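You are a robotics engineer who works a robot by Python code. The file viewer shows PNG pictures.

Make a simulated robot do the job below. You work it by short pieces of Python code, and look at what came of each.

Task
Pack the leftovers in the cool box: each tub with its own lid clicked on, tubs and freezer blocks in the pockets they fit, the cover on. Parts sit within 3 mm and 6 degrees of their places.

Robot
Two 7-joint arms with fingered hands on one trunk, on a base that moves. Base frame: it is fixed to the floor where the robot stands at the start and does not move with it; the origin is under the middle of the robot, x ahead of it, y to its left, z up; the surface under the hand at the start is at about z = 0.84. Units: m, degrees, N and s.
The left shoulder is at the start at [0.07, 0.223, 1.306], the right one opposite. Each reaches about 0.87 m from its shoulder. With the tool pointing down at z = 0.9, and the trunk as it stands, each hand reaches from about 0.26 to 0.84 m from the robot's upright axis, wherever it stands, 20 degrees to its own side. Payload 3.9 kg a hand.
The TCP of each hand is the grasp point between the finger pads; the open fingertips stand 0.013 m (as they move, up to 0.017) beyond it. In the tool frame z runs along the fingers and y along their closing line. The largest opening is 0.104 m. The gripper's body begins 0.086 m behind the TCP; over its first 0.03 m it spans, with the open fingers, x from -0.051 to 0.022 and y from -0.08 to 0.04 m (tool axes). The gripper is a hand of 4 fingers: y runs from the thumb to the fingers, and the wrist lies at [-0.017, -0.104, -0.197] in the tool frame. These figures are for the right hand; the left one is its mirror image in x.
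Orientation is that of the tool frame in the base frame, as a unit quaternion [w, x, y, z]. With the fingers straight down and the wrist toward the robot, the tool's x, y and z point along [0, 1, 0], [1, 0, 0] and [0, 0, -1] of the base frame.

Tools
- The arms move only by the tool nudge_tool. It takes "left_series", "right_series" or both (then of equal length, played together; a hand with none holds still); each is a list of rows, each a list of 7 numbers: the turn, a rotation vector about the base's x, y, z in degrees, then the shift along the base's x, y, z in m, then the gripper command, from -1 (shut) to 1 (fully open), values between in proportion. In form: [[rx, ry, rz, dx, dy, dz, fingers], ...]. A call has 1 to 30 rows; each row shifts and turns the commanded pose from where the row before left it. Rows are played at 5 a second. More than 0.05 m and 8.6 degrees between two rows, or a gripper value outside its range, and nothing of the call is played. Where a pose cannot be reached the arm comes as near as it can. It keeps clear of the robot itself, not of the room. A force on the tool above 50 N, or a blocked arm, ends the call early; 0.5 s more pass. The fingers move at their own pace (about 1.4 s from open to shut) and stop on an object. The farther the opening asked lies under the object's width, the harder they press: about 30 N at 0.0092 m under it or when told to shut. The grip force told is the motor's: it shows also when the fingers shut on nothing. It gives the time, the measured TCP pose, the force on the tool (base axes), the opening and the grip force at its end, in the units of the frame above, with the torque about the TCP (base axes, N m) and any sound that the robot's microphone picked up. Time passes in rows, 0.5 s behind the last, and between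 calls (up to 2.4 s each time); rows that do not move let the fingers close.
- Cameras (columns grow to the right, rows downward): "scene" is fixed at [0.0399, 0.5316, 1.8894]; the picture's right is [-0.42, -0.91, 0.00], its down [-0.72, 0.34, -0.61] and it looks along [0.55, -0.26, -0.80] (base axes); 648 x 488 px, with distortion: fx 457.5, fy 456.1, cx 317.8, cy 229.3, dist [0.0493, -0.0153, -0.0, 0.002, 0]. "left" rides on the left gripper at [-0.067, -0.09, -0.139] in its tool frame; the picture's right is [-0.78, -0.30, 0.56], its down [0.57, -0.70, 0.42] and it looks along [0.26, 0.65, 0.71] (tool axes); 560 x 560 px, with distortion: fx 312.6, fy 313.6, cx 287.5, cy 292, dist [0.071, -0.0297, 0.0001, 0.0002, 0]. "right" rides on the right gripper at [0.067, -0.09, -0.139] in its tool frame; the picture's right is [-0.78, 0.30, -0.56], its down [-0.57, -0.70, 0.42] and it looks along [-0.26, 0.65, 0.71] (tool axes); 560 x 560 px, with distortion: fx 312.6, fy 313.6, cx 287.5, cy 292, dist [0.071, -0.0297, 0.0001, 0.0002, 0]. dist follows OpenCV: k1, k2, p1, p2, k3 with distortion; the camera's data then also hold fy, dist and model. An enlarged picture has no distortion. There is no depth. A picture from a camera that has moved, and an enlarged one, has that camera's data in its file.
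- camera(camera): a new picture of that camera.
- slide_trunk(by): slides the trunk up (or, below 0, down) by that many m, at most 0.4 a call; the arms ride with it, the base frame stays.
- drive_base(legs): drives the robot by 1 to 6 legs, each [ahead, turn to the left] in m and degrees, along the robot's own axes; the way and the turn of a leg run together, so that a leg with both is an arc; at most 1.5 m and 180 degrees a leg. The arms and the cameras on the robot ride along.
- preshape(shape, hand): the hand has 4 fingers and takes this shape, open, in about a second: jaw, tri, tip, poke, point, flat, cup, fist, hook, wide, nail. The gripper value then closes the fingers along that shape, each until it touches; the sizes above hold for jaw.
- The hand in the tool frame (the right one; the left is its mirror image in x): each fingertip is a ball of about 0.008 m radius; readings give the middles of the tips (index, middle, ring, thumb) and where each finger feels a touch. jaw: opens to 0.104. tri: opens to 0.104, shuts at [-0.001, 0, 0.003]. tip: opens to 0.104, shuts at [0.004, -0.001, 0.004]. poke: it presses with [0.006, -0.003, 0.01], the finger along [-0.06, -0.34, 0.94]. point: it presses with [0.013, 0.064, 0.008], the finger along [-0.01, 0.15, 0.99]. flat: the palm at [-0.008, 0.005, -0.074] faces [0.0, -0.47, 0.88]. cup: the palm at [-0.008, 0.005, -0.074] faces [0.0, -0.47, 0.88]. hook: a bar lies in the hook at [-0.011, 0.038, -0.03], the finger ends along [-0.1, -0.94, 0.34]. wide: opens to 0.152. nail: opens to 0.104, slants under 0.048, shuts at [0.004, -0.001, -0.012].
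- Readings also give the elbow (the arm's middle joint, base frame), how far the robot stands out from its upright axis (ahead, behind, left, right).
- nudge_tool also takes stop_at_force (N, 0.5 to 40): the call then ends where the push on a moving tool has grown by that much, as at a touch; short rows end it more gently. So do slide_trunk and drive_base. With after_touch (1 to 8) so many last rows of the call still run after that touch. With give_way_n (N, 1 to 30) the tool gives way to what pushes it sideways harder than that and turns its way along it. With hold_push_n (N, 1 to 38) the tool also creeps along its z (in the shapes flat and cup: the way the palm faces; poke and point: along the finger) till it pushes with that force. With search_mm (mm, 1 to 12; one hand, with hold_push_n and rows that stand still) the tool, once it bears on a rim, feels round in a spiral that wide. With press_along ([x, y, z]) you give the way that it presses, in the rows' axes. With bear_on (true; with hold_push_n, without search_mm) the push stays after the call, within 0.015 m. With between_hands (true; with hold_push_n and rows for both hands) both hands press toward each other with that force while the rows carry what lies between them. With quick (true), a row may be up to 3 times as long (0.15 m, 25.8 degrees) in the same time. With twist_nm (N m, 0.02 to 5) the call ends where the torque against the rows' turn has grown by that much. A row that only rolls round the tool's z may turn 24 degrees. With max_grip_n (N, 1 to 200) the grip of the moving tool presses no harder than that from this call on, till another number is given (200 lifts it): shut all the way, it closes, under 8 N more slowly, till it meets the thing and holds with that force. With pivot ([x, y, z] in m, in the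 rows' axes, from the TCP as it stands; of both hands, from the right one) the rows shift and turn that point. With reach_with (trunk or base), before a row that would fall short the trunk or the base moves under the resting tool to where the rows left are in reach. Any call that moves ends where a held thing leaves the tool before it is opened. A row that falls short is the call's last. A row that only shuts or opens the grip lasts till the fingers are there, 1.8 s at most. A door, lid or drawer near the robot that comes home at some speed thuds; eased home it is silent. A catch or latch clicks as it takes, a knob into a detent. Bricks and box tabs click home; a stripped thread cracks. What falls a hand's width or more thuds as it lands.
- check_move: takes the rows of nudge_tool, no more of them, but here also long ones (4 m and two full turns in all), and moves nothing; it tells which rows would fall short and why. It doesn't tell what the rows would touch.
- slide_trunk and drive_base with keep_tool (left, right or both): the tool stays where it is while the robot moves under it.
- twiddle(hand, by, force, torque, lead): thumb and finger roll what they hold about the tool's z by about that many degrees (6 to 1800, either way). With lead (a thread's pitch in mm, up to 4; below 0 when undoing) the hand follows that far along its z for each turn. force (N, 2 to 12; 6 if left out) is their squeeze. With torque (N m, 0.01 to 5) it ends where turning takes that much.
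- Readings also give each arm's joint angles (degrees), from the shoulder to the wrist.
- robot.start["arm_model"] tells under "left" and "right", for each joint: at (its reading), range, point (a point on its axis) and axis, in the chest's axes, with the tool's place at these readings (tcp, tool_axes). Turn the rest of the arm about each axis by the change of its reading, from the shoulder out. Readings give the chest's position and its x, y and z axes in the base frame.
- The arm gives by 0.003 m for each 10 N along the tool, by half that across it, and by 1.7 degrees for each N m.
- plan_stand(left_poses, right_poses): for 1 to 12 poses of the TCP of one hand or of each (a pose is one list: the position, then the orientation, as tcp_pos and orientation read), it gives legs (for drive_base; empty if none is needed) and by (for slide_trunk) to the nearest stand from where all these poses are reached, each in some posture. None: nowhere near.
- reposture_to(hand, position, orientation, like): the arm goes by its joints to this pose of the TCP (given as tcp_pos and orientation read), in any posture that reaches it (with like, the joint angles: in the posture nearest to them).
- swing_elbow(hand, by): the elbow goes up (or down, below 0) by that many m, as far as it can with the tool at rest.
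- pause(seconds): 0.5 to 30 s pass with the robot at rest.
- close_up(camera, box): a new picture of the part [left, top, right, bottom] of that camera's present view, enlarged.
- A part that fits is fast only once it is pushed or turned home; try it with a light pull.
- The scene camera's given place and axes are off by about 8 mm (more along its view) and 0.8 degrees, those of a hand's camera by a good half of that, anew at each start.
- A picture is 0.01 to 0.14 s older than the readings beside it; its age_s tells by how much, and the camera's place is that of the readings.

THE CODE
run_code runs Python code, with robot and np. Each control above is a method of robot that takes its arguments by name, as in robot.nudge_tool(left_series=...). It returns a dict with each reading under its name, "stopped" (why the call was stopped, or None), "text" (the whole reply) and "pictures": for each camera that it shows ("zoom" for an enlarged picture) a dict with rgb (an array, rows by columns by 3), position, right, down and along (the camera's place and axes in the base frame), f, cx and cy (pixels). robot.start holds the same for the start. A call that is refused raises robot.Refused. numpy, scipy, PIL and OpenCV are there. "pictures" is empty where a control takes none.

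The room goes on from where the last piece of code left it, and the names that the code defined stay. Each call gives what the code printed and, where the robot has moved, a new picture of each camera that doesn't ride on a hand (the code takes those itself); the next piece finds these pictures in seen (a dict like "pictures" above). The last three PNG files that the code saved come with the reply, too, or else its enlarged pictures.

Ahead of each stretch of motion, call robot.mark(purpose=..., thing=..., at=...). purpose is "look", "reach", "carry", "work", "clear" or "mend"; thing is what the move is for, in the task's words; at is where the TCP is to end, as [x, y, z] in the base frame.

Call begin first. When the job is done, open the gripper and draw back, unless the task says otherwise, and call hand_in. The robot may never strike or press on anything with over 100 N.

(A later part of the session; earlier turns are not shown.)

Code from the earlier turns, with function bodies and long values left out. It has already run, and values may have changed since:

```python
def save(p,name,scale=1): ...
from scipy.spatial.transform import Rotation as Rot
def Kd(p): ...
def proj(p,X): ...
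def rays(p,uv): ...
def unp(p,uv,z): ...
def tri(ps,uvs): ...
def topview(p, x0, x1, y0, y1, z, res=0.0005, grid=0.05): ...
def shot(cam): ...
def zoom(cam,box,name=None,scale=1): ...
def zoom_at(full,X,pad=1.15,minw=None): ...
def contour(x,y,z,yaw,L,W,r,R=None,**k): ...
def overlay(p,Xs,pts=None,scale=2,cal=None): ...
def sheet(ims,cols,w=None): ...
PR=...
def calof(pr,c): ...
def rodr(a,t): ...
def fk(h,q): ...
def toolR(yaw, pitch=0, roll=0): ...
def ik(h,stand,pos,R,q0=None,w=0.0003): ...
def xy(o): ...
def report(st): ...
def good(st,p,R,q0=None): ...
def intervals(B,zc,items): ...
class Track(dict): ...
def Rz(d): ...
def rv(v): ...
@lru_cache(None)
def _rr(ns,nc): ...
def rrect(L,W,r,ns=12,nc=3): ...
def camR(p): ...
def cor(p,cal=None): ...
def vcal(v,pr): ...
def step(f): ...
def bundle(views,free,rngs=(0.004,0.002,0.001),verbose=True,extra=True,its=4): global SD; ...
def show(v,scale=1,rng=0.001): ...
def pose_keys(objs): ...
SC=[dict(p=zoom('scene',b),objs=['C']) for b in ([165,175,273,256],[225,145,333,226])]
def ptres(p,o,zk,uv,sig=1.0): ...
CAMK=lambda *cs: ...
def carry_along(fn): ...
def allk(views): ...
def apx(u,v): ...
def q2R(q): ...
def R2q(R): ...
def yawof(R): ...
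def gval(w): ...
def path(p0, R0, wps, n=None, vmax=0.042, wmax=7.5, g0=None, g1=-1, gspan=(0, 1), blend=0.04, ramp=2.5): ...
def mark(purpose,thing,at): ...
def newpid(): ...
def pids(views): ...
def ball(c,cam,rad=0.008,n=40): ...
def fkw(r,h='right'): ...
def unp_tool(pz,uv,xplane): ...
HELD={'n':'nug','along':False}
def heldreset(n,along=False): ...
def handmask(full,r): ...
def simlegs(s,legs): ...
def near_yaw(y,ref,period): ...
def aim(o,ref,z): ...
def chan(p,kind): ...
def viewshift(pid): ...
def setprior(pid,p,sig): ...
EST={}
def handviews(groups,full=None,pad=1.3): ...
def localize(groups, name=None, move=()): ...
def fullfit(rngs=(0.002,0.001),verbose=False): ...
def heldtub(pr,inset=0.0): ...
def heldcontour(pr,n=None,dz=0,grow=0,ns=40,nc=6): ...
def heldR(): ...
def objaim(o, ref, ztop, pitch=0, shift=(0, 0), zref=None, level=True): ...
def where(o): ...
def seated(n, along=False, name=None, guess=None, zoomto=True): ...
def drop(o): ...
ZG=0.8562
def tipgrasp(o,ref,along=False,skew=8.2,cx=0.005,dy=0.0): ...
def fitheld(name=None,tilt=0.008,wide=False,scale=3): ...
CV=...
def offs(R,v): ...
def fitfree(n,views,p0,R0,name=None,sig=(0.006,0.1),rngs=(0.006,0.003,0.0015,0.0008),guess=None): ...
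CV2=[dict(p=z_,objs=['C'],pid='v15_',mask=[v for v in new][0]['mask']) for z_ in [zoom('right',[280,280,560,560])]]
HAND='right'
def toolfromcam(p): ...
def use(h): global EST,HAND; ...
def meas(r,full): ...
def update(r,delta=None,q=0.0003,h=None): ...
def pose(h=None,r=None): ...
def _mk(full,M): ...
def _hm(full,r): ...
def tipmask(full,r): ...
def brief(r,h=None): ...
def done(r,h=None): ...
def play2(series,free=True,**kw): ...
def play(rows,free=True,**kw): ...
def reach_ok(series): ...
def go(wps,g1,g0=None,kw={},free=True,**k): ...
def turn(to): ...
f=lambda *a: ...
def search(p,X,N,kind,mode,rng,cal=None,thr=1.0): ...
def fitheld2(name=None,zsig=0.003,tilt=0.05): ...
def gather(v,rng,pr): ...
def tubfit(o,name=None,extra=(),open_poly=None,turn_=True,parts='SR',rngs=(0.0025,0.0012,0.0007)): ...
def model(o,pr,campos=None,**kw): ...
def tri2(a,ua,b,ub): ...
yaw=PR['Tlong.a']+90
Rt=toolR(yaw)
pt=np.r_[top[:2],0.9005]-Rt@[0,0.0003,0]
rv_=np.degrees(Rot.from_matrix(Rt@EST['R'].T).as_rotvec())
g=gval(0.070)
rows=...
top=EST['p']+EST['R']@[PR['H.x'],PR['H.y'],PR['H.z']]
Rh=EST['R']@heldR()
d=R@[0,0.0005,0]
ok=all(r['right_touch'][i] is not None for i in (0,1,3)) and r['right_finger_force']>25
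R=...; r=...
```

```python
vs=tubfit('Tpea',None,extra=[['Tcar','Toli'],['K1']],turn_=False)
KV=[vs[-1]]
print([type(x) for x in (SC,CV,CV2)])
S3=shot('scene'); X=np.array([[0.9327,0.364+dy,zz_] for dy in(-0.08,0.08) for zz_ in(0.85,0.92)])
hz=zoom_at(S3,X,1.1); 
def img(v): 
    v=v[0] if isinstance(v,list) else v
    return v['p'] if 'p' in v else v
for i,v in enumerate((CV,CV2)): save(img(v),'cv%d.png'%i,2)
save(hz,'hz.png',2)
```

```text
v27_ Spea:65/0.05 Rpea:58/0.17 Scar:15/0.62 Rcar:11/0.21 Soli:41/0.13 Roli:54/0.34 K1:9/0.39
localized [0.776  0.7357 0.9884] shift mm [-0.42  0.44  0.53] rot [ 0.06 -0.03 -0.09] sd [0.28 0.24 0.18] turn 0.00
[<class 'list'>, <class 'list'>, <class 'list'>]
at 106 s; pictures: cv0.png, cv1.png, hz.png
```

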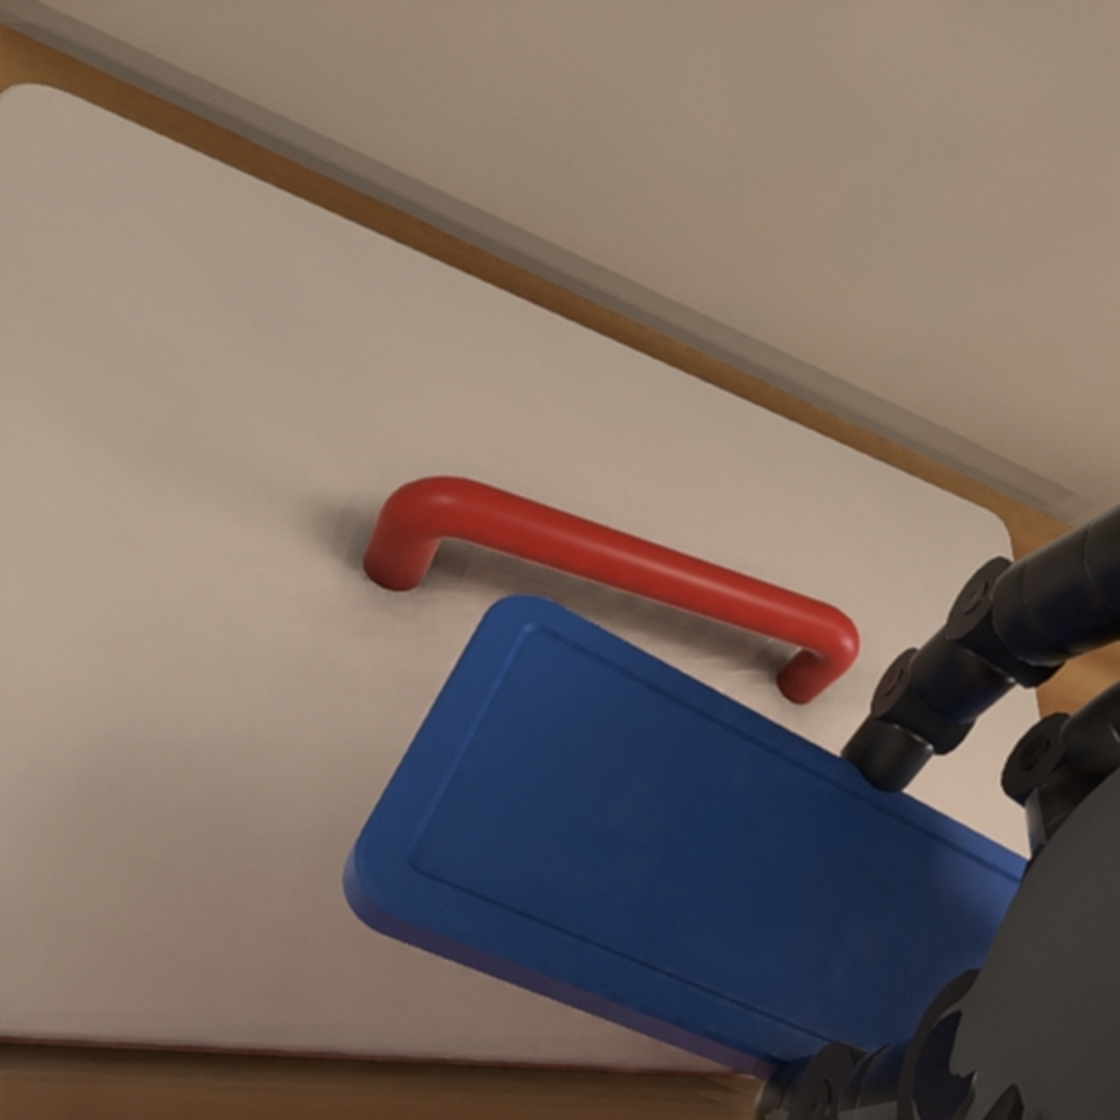

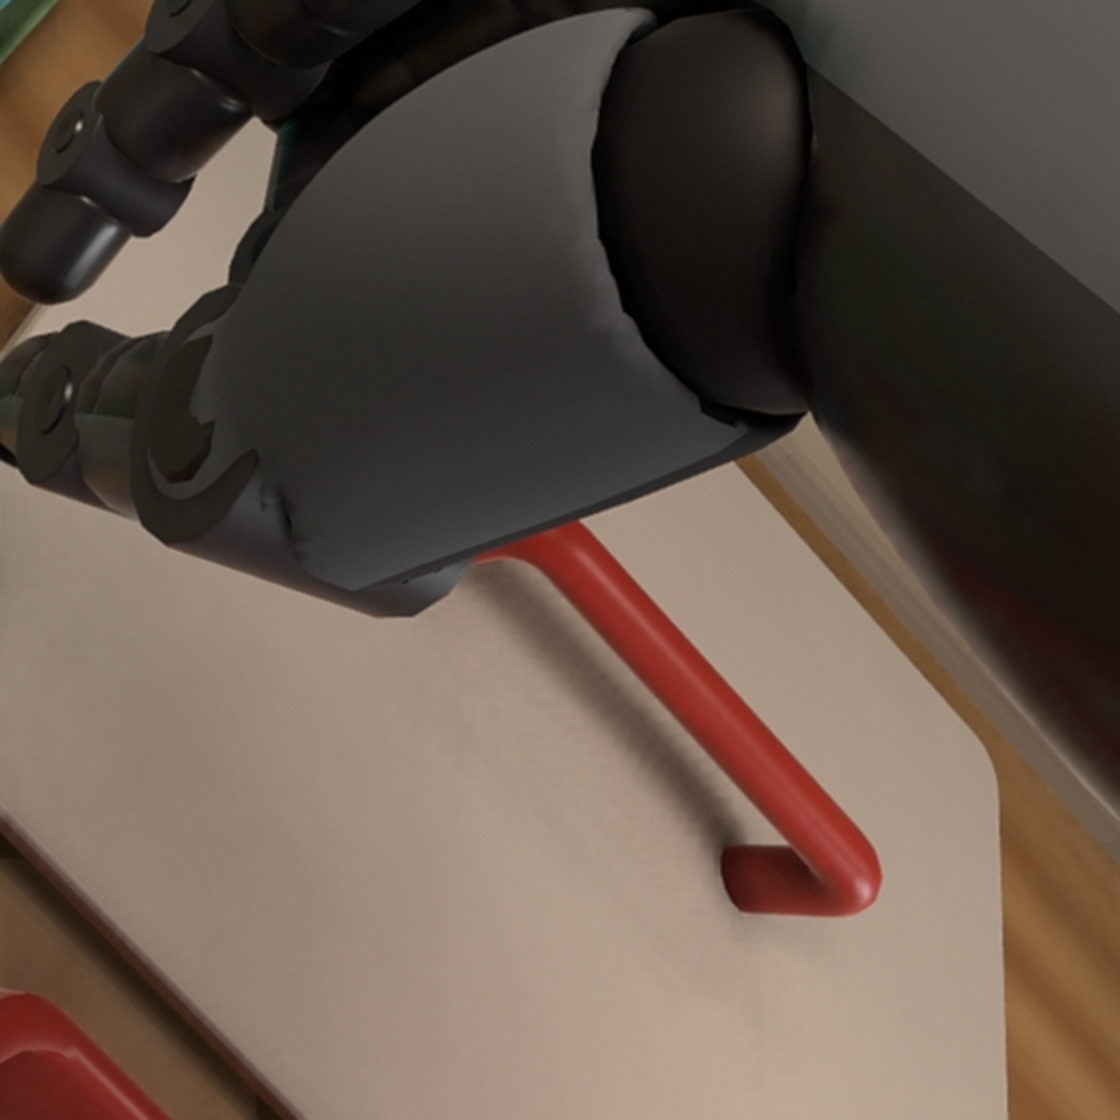

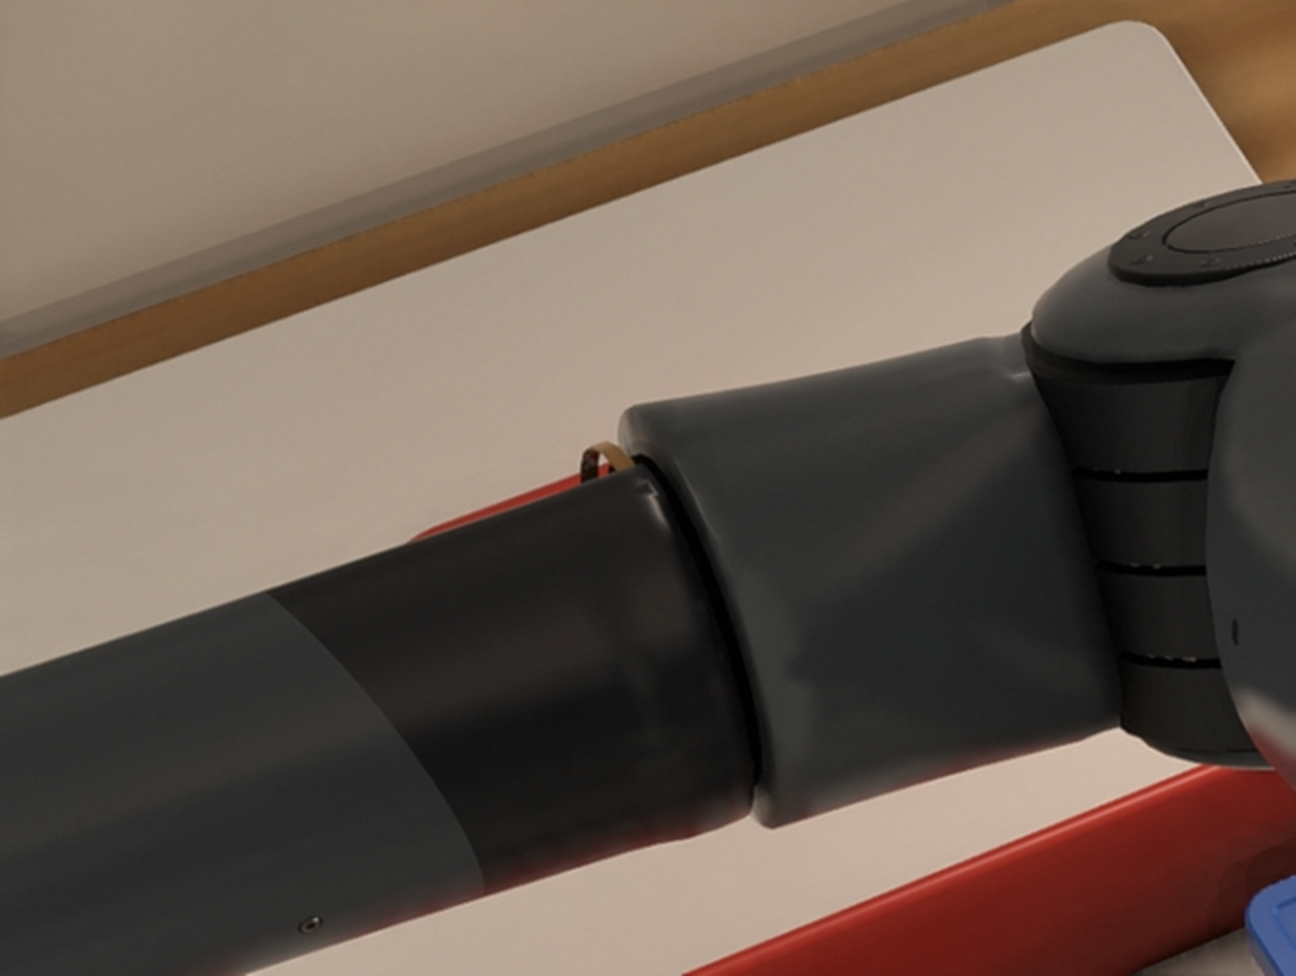

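```python
def onplane(v,uv,p0,n):
    q=cor(v['p'],vcal(v,PR)); d=rays(q,np.array(uv,float)/2); t=((p0-q['position'])@n)/(d@n); return q['position']+d*t[:,None]
c0=np.r_[xy('C'),PR['zc']]; nn=Rz(PR['C.a']-90)[:,0]
print(onplane(CV[0],[(392,568),(797,685)],c0,np.array([0,0,1.])))
print(onplane(CV[0],[(480,516),(640,571),(800,622)],c0,nn))
print(onplane(CV2[0],[(580,565),(700,705),(830,855)],c0,nn))
print(onplane(CV2[0],[(738,878)],c0,np.array([0,0,1.])))
```

```text
[[0.9311 0.4297 0.8565]
 [0.9344 0.2988 0.8565]]
[[0.9318 0.4151 0.8897]
 [0.9326 0.3706 0.8891]
 [0.9336 0.3182 0.8902]]
[[0.9318 0.4143 0.8924]
 [0.9327 0.3657 0.8909]
 [0.9337 0.312  0.8896]]
[[0.9359 0.2994 0.8565]]
at 106 s; pictures: none, as the robot has not moved
```

```python
r=turn(40)
p,R=objaim('Plong',2,0.937,pitch=3,shift=(-0.0005,0)); print(p,yawof(R))
r=go([(np.r_[p[:2]+[0.003,0],0.99],R),(p,R)],-1,blend=0.025)
fitheld('held.png',tilt=0.03,scale=2)
vs=localize([['Plong'],['Pcar','Ppea'],['Bin']],'loc.png')
where('Plong')
```

```text
t 108.4 stop=None right [0.8833 0.4261 0.9862] F [-0.2, -0.5, -2.1] T [0.0, -0.01, 0.01] open 0.0473 grip 30.3 
  q [12.4, 57.5, -17.9, 103.8, 33.1, -66.4, 45.5] elbow [0.5772, 0.099, 1.1524] base [0.1688, 0.3519, 40.0] chest z 1.3035
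   right_touch : [[0.01, 0.0307, 0.0034], [-0.0113, 0.0309, 0.0039], None, [-0.0003, -0.0289, 0.003]]
   est right [0.8827 0.4273 0.987 ] yaw 24.08
   est left [0.084  0.7216 0.6981] yaw 40.16
[0.7118 0.4039 0.9387] 1.7760604609443056
t 110.3 stop=None right [0.7117 0.4035 0.94  ] F [-0.6, -0.5, -3.2] T [-0.01, 0.0, -0.01] open 0.0471 grip 30.6 
  q [-7.8, 50.2, -27.8, 128.6, -1.6, -86.0, 82.4] elbow [0.4943, 0.0512, 1.1075] base [0.1688, 0.3519, 40.0] chest z 1.3039
   right_touch : [[0.0102, 0.0314, 0.004], [-0.0107, 0.031, 0.0038], None, [-0.0015, -0.0291, 0.0031]]
   reading minus reckoning mm [0.4 0.8 2.3]
   est [0.7121 0.4046 0.9405] yaw 1.59 [ 0.0508 -0.0036 -0.9987] tips [[0.0104, 0.0354, 0.0035], [-0.0108, 0.0361, 0.0041], [-0.0302, -0.0044, -0.0638], [-0.0019, -0.0341, 0.0036]]
held (outline matched 281 mm): H.x=-0.55(0.07) H.y=0.77(0.17) H.z=1.48(0.31) H.a=-0.76(0.15) H.rx=0.07(0.17) H.ry=0.19(0.29)
v28_ Plong:37/0.07 Pcar:101/0.16 Ppea:65/0.05 Bin:15/0.17
localized [0.7126 0.4053 0.9409] shift mm [0.45 0.69 0.46] rot [-0.    0.    0.02] sd [0.25 0.23 0.2 ]
top [0.7134 0.4047 0.9395] bottom depth in pocket mm -24.5 axis offset at foam mm [-0.   0.6] yaw off 0.74 lean [ 2.8 -0. ]
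at 110 s; pictures: scene, held.png, loc.png
```

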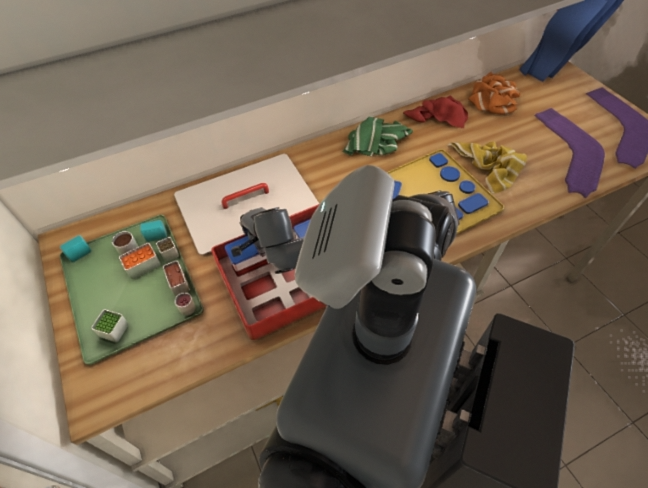

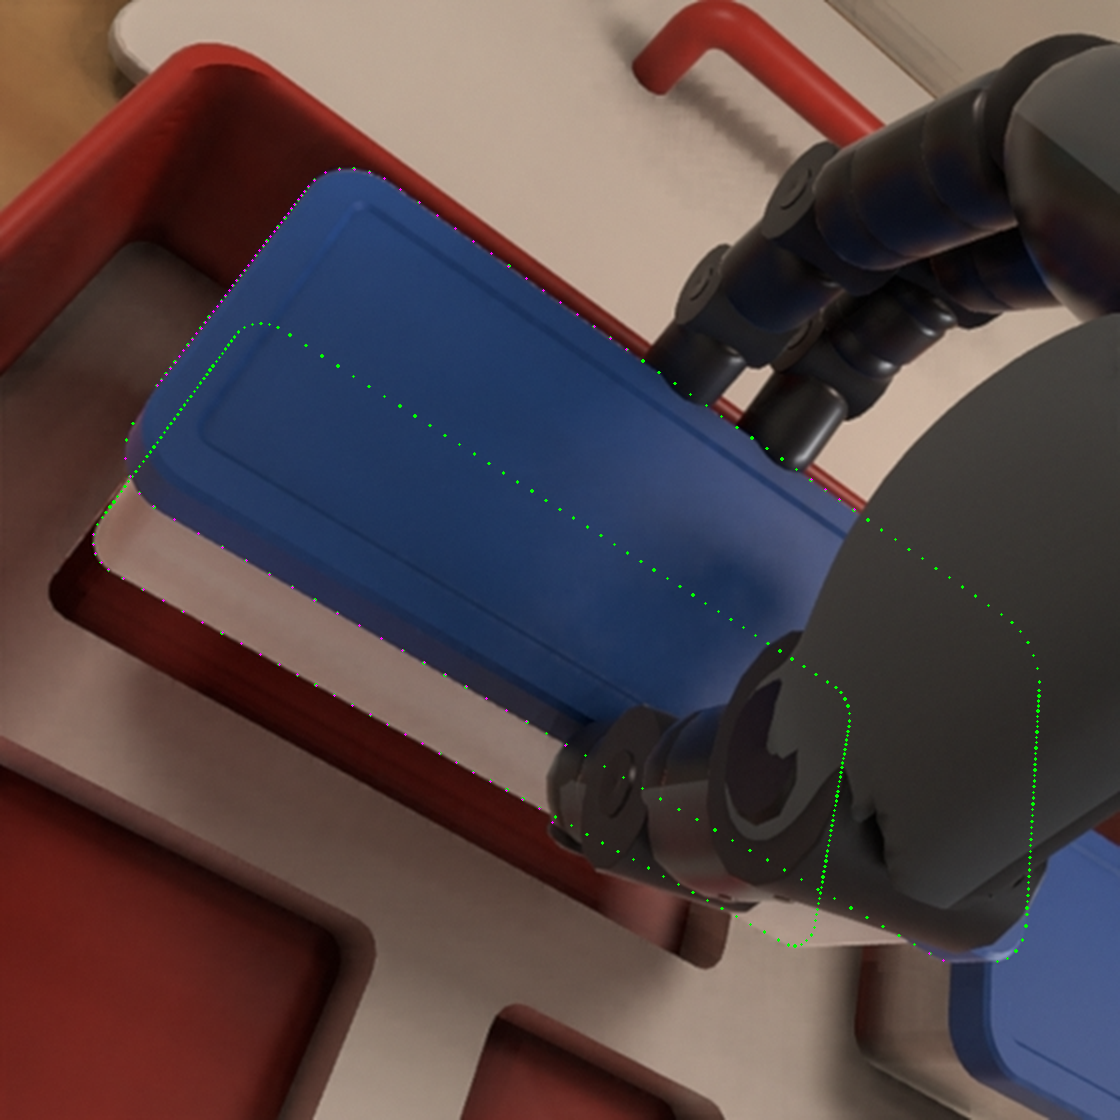

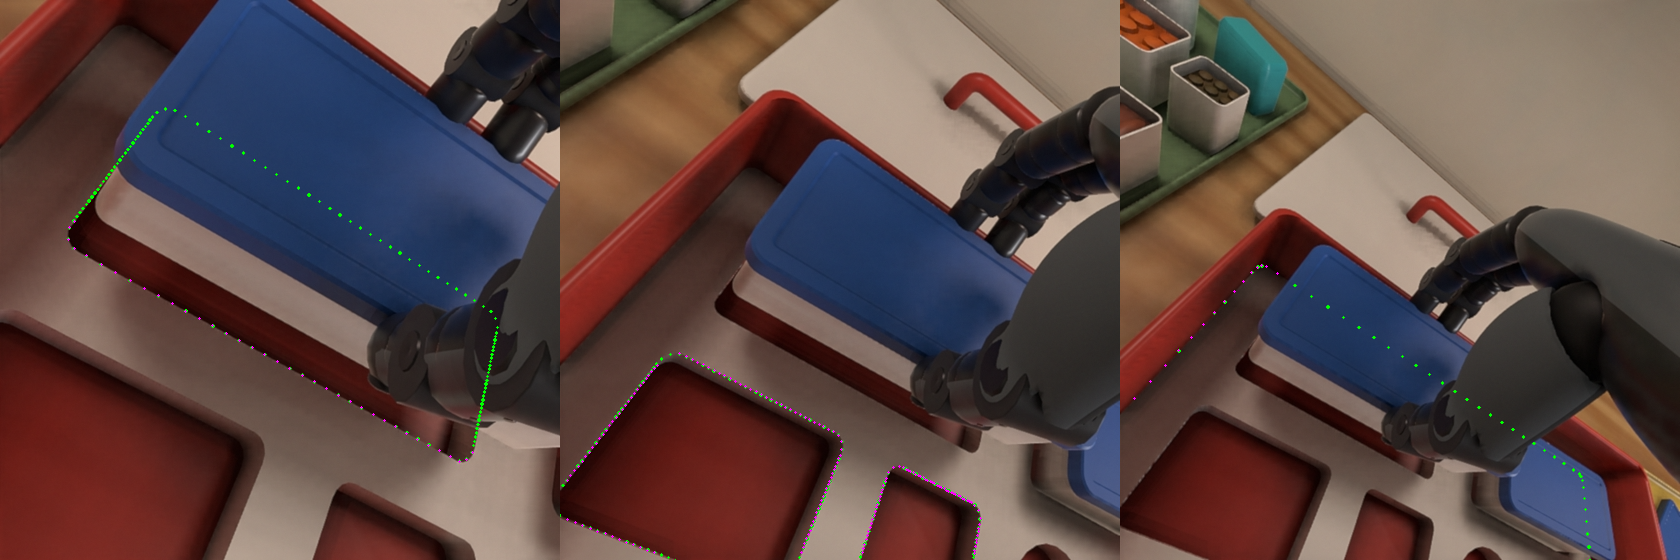

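```python
p,R=objaim('Plong',2,PR['zp']+PR['ht']-0.0022,pitch=4,shift=(-0.0007,0)); print(p,yawof(R))
p1=p-R[:,2]*0.008
r=go([(p1,R),(p,R)],-1,vmax=0.006,blend=0.004,kw=dict(stop_at_force=3))
fitheld('held.png',tilt=0.03,scale=2)
vs=localize([['Plong'],['Pcar','Ppea']])
where('Plong')
```

```text
[0.7121 0.4045 0.9143] 0.8471064668811462
t 112.0 stop=None right [0.712  0.4028 0.9122] F [-0.8, -0.7, -2.5] T [-0.03, -0.05, 0.0] open 0.0471 grip 30.1 
  q [-9.2, 48.8, -30.3, 125.1, -6.5, -82.0, 85.0] elbow [0.484, 0.0524, 1.1012] base [0.1688, 0.3519, 40.0] chest z 1.304
   right_touch : [[0.01, 0.0312, 0.0041], [-0.0114, 0.031, 0.0038], None, [-0.0003, -0.0279, 0.0033]]
   reading minus reckoning mm [-0.5 -0.3 -1.4]
   est [0.7119 0.4044 0.9138] yaw 1.20 [ 0.0737  0.0064 -0.9973] tips [[0.0104, 0.0354, 0.0035], [-0.0107, 0.036, 0.0045], [-0.0302, -0.0044, -0.0638], [-0.0002, -0.0336, 0.003]]
held (outline matched 297 mm): H.x=0.01(0.07) H.y=0.74(0.13) H.z=1.66(0.19) H.a=0.21(0.12) H.rx=-0.07(0.17) H.ry=-0.31(0.19)
v29_ Pcar:98/0.10 Ppea:63/0.04
localized [0.7105 0.4044 0.9146] shift mm [-1.48  0.04  0.76] rot [ 0.01  0.   -0.  ] sd [0.23 0.21 0.25]
top [0.7113 0.4045 0.913 ] bottom depth in pocket mm 2.0 axis offset at foam mm [-2.1  0.5] yaw off -0.63 lean [4.3 0.1]
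at 112 s; pictures: scene, held.png
```

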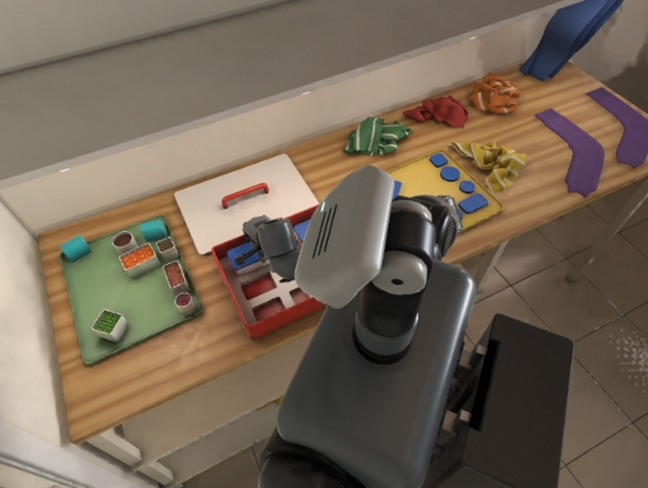

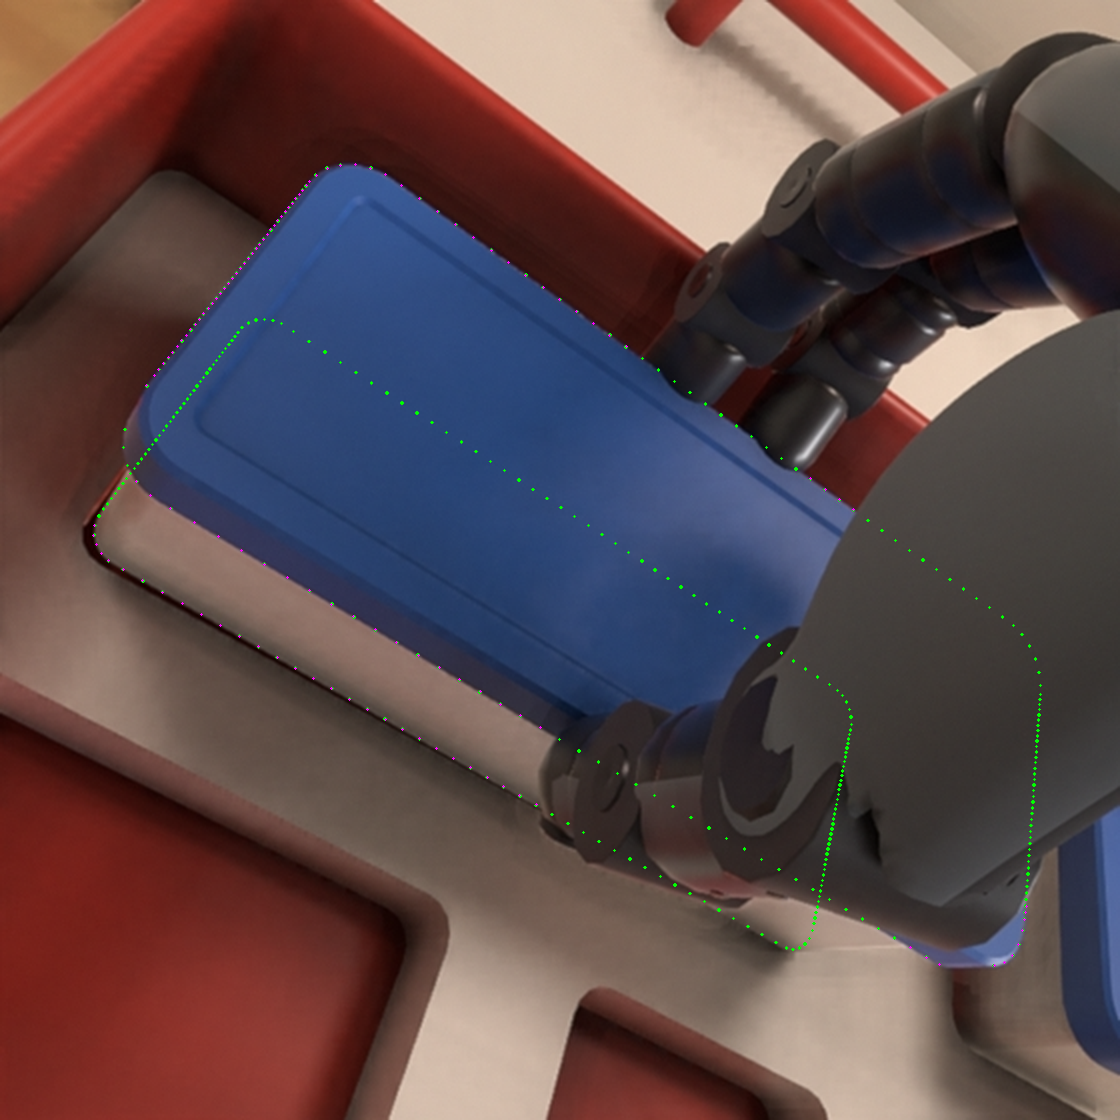

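```python
g=gval(0.059)
r=play([[0,0,0.4,0.0013,-0.0003,0,-1],[0,0,0,0,0,0,-1]]+[[0,0,0,0,0,0,g]]*3)
HELD.update(n=None,tub=False)
vs=localize([['Pcar','Ppea']])
im=seated('long',name='seat.png')
```

```text
t 113.9 stop=None right [0.7123 0.404  0.9148] F [-4.9, 0.2, 1.9] T [-0.01, -0.13, -0.05] open 0.0622 grip 0.0 
  q [-9.0, 48.7, -30.4, 124.9, -6.6, -82.1, 85.1] elbow [0.4824, 0.0555, 1.1003] base [0.1688, 0.3519, 40.0] chest z 1.3024
   right_mean force : [-2.91, -0.31, 0.85]
   right_touch : [None, [-0.0109, 0.0539, 0.0001], None, None]
   reading minus reckoning mm [0.1 1.  0.8]
   est [0.7118 0.4044 0.9148] yaw 1.11 [ 0.0785  0.0045 -0.9969] tips [[0.0102, 0.0373, 0.0036], [-0.0108, 0.0396, 0.0038], [-0.0292, -0.0069, -0.0541], [-0.0005, -0.0398, 0.0028]]
v30_ Pcar:98/0.11 Ppea:63/0.05
localized [0.7103 0.4054 0.9154] shift mm [-1.52  0.95  0.56] rot [ 0.01  0.01 -0.  ] sd [0.23 0.21 0.25]
right H:100/0.03
long lid off its seat (x: left, y: far, z: down; mm, deg): x=0.3(0.2) y=-0.3(2.3) z=-0.2(4.3) a=-0.7(0.3) rx=-0.2(3.4) ry=-0.1(0.4)
at 114 s; pictures: scene, seat.png
```

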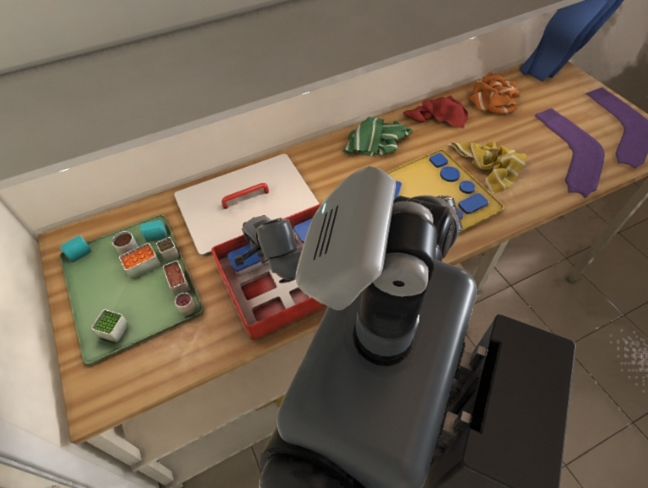

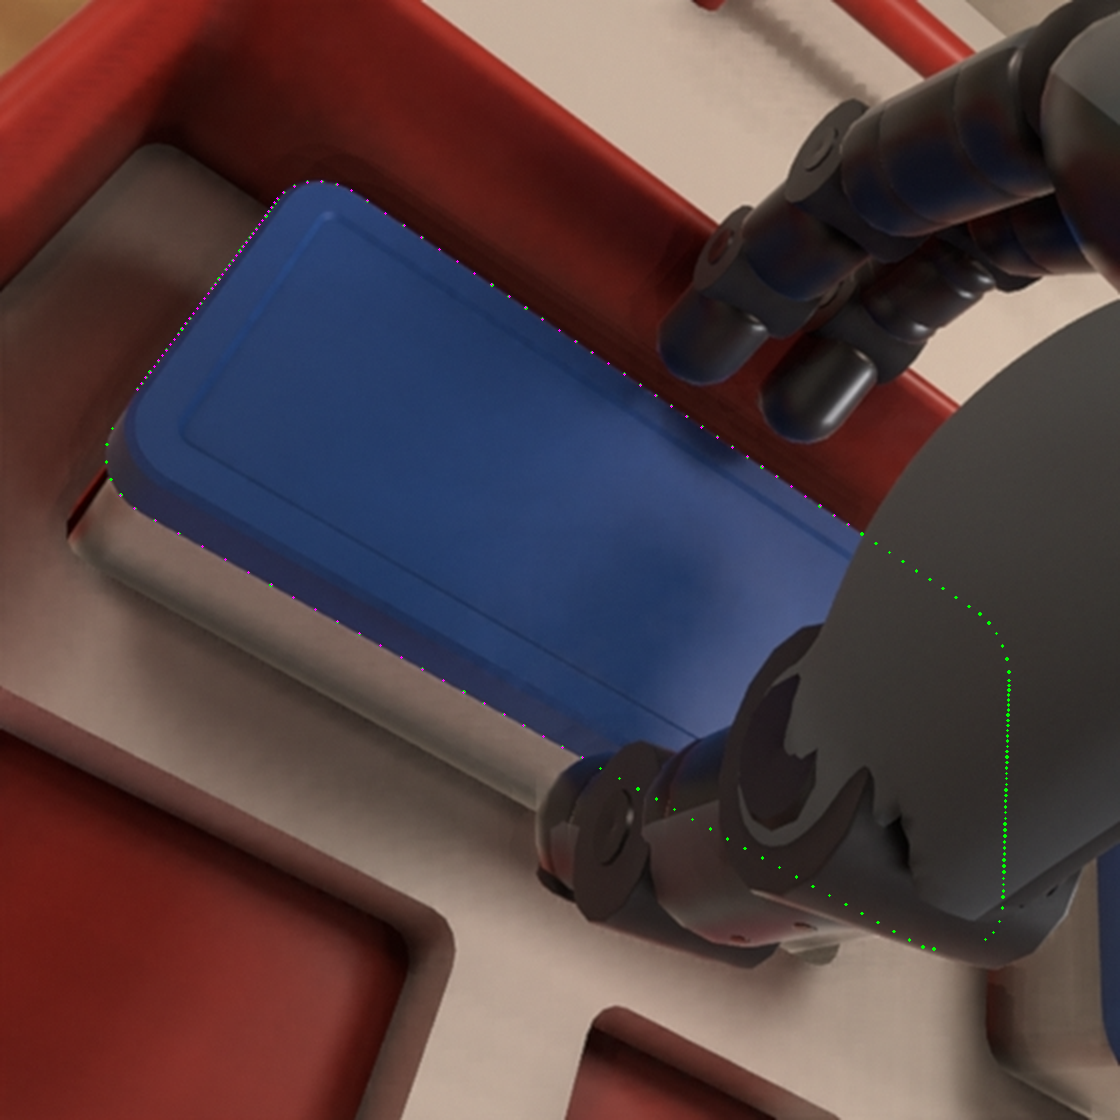

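```python
def lidpose(n,yaw,z,off=(0,0.0004)):
    R=toolR(yaw); return np.r_[xy('L'+n),z]-R@[off[0],off[1],0],R
yaw=PR['Lcar.a']+90; ph,Rh=lidpose('car',yaw,0.905)
mark('reach','lid of the carrot tub',[ph[0],ph[1],ZG])
p,R=pose()
r=go([(p+[-0.008,0,0.04],R),(np.array([0.755,0.08,0.965]),toolR(38)),(ph+[0,0,0.025],Rh),(ph,Rh)],gval(0.070),g0=gval(0.059),gspan=(0.3,0.7),blend=0.025)
vs=localize([['Lcar'],['Lpea']],'loc.png')
```

```text
t 117.4 stop=None right [ 0.7813 -0.038   0.9026] F [0.5, 0.3, 0.5] T [0.01, 0.03, -0.03] open 0.0701 grip 0.1 
  q [-43.0, 50.9, 39.6, 85.8, 95.3, -59.1, -56.0] elbow [0.3873, -0.0414, 1.1851] base [0.1688, 0.3519, 40.0] chest z 1.3038
   reading minus reckoning mm [ 2.8 -1.  -1.5]
   est [ 0.7806 -0.036   0.9037] yaw 46.12 [-0.0062 -0.0084 -0.9999] tips [[0.0102, 0.0421, 0.0039], [-0.0114, 0.0426, 0.004], [-0.0292, -0.0069, -0.0541], [-0.0007, -0.0444, 0.0032]]
v31_ Lcar:89/0.02
localized [ 0.7799 -0.0358  0.9029] shift mm [-0.62  0.15 -0.79] rot [0. 0. 0.] sd [0.32 0.27 0.61]
at 117 s; pictures: scene, loc.png
```

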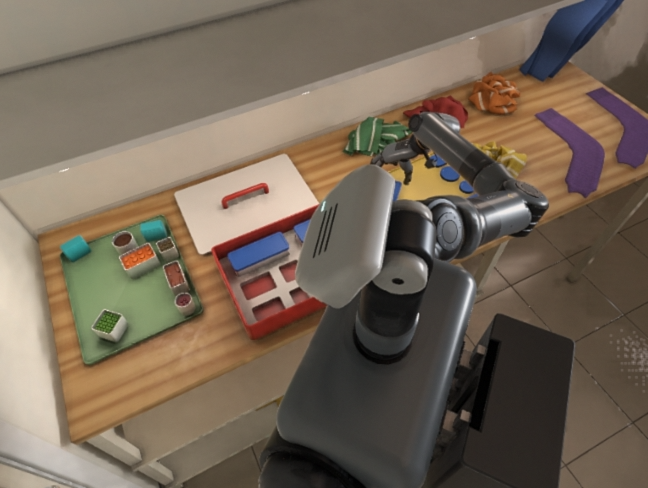

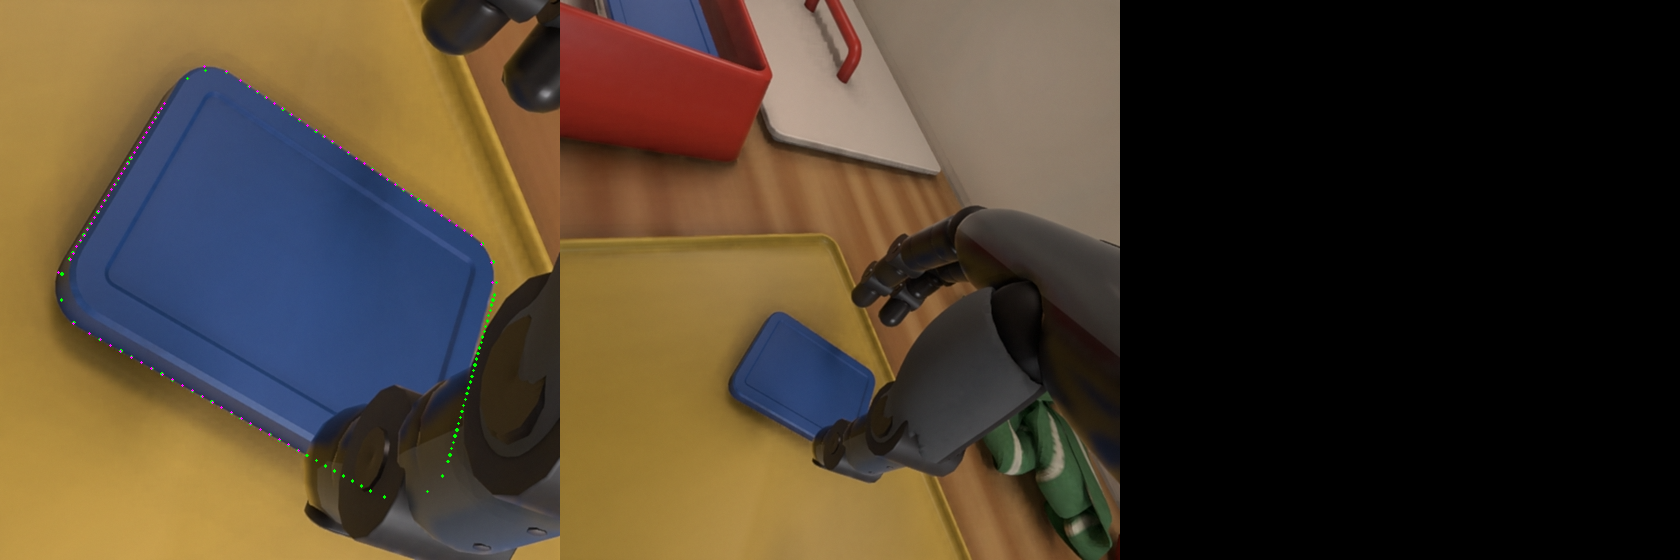

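```python
def descend_close(p,R,w,nclose=4,vmax=0.018,via=None,**kw):
    p0,R0=pose(); wps=[(np.r_[p[:2],p[2]+0.4*(p0[2]-p[2])],R)] if via is None else via
    rows,_=path(p0,R0,wps+[(p,R)],g1=gval(w),vmax=vmax,blend=0.008,ramp=2)
    rows+=[[0,0,0,0,0,0,gval(w)]]+[[0,0,0,0,0,0,-1]]*nclose
    return play(rows,**kw) if reach_ok({HAND:rows}) else None
p,R=lidpose('car',PR['Lcar.a']+90,0.8566)
r=descend_close(p,R,0.070)
heldreset('car'); HELD.update(tub=False,z=0.0023); PR['H.z']=0.0023
v=fitheld('held.png',scale=2)
```

```text
t 120.5 stop=None right [ 0.7789 -0.0367  0.8563] F [0.4, 0.7, 2.6] T [0.02, -0.02, -0.04] open 0.0477 grip 29.7 
  q [-37.9, 48.6, 35.5, 79.7, 94.5, -57.3, -61.3] elbow [0.396, -0.0311, 1.1656] base [0.1688, 0.3519, 40.0] chest z 1.3038
   right_mean force : [0.24, 0.36, 2.02]
   right_touch : [[0.0102, 0.0312, 0.0057], [-0.011, 0.0314, 0.0039], None, [-0.0014, -0.0291, 0.0028]]
   reading minus reckoning mm [-0.  -0.4  0.9]
   est [ 0.7781 -0.0352  0.857 ] yaw 46.07 [-0.0001  0.0016 -1.    ] tips [[0.0101, 0.0341, 0.0038], [-0.0114, 0.0347, 0.0045], [-0.0305, -0.0073, -0.0614], [-0.0015, -0.0341, 0.0037]]
held (outline matched 93 mm): H.x=-1.05(0.11) H.y=0.39(0.25) H.z=2.32(0.41) H.a=-0.35(0.32) H.rx=0.03(0.37) H.ry=0.08(0.38)
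at 120 s; pictures: scene, held.png
```

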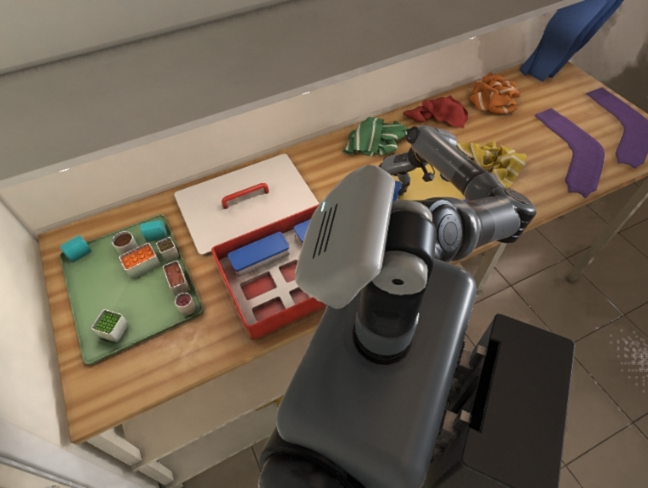

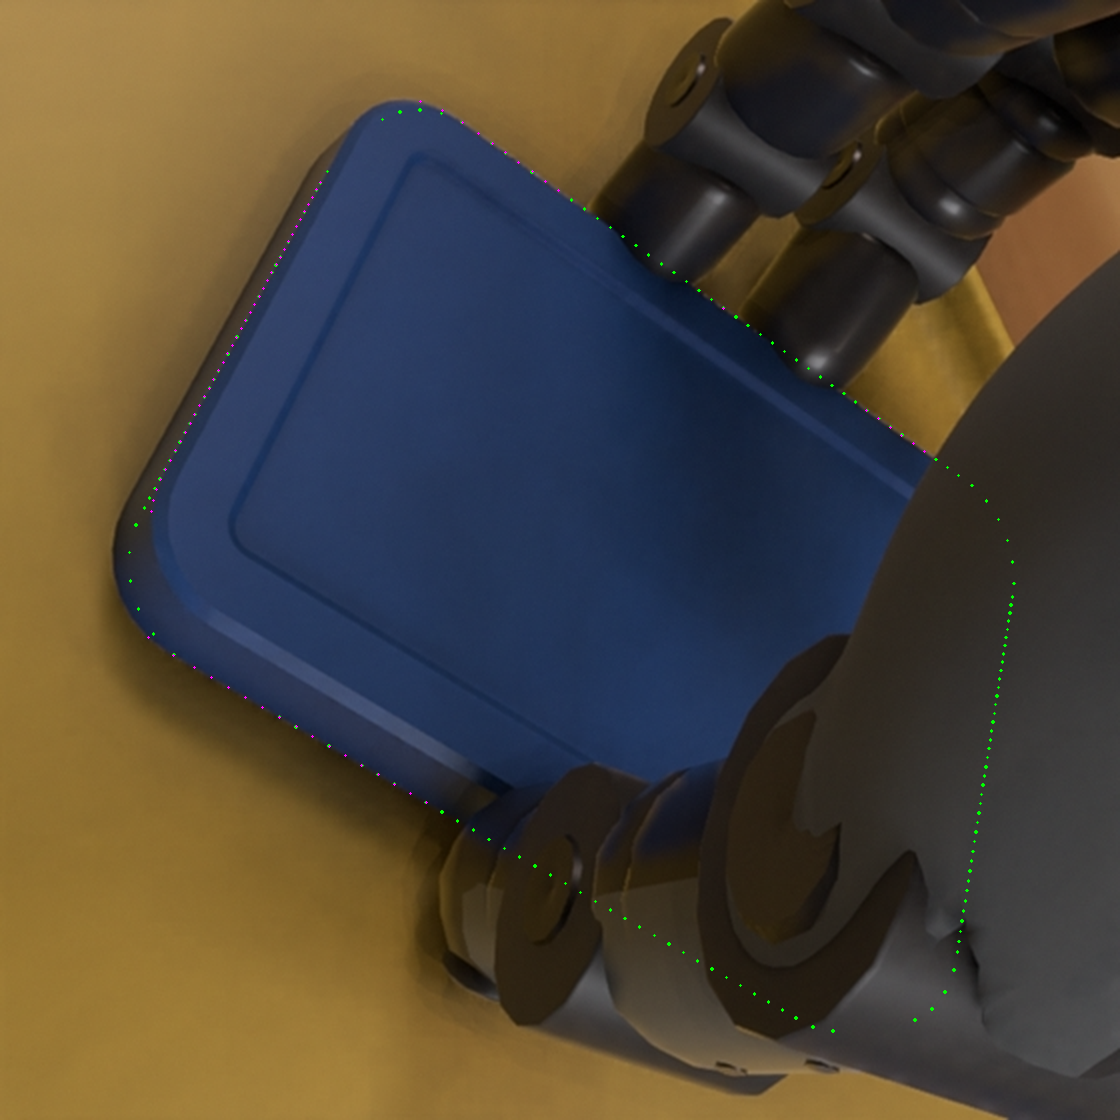

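```python
PR['H.x']=0.001; PR['H.a']=0
p,R=objaim('Tcar',8,0.938,zref=PR['zt'],level=False); hov=p+R@[-0.007,0.003,0]
mark('carry','lid of the carrot tub',[p[0],p[1],0.901])
p0,R0=pose()
r=go([(p0+[0,0,0.04],R0),(np.array([0.785,0.06,0.965]),toolR(36)),(np.r_[hov[:2]+[-0.008,-0.06],0.965],R),(hov,R)],-1,blend=0.03)
vs=tubfit('Tcar','loc.png',extra=[['Trnd'],['Tbean','Toli']])
v=fitheld('held.png',scale=2,wide=True)
```

```text
t 124.7 stop=stopped in row 19 (right hand): the held thing left the tool; the commanded pose is now the measured one right [0.8337 0.5586 0.9617] F [0.4, -0.5, 0.1] T [0.0, 0.0, 0.03] open 0.0108 grip 0.1 
  q [26.2, 32.0, -27.7, 92.2, 8.4, -81.7, 61.2] elbow [0.5678, 0.2249, 1.0933] base [0.1688, 0.3519, 39.9] chest z 1.3031
   heard : thud
   est [0.8331 0.5597 0.9629] yaw 11.13 [-0.0027  0.0014 -1.    ] tips [[0.0093, 0.0154, 0.0046], [-0.0114, 0.0134, 0.0032], [-0.0298, -0.0068, -0.0533], [-0.0003, -0.011, 0.0025]]
v32_ Scar:68/0.12 Rcar:64/0.09 Srnd:70/0.11 Rrnd:60/0.16 Sbean:35/0.49 Soli:31/0.15 Roli:33/0.08
localized [0.8331 0.5597 0.963 ] shift mm [ 0.01 -0.01  0.14] rot [ 0.03 -0.02 -0.06] sd [0.29 0.24 0.28] turn -0.09
held (outline matched 0 mm): H.x=1.00(19.61) H.y=0.39(19.61) H.z=2.30(0.50) H.a=0.00(19.61) H.rx=0.00(0.46) H.ry=0.00(0.46)
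at 125 s; pictures: scene, loc.png, held.png
```

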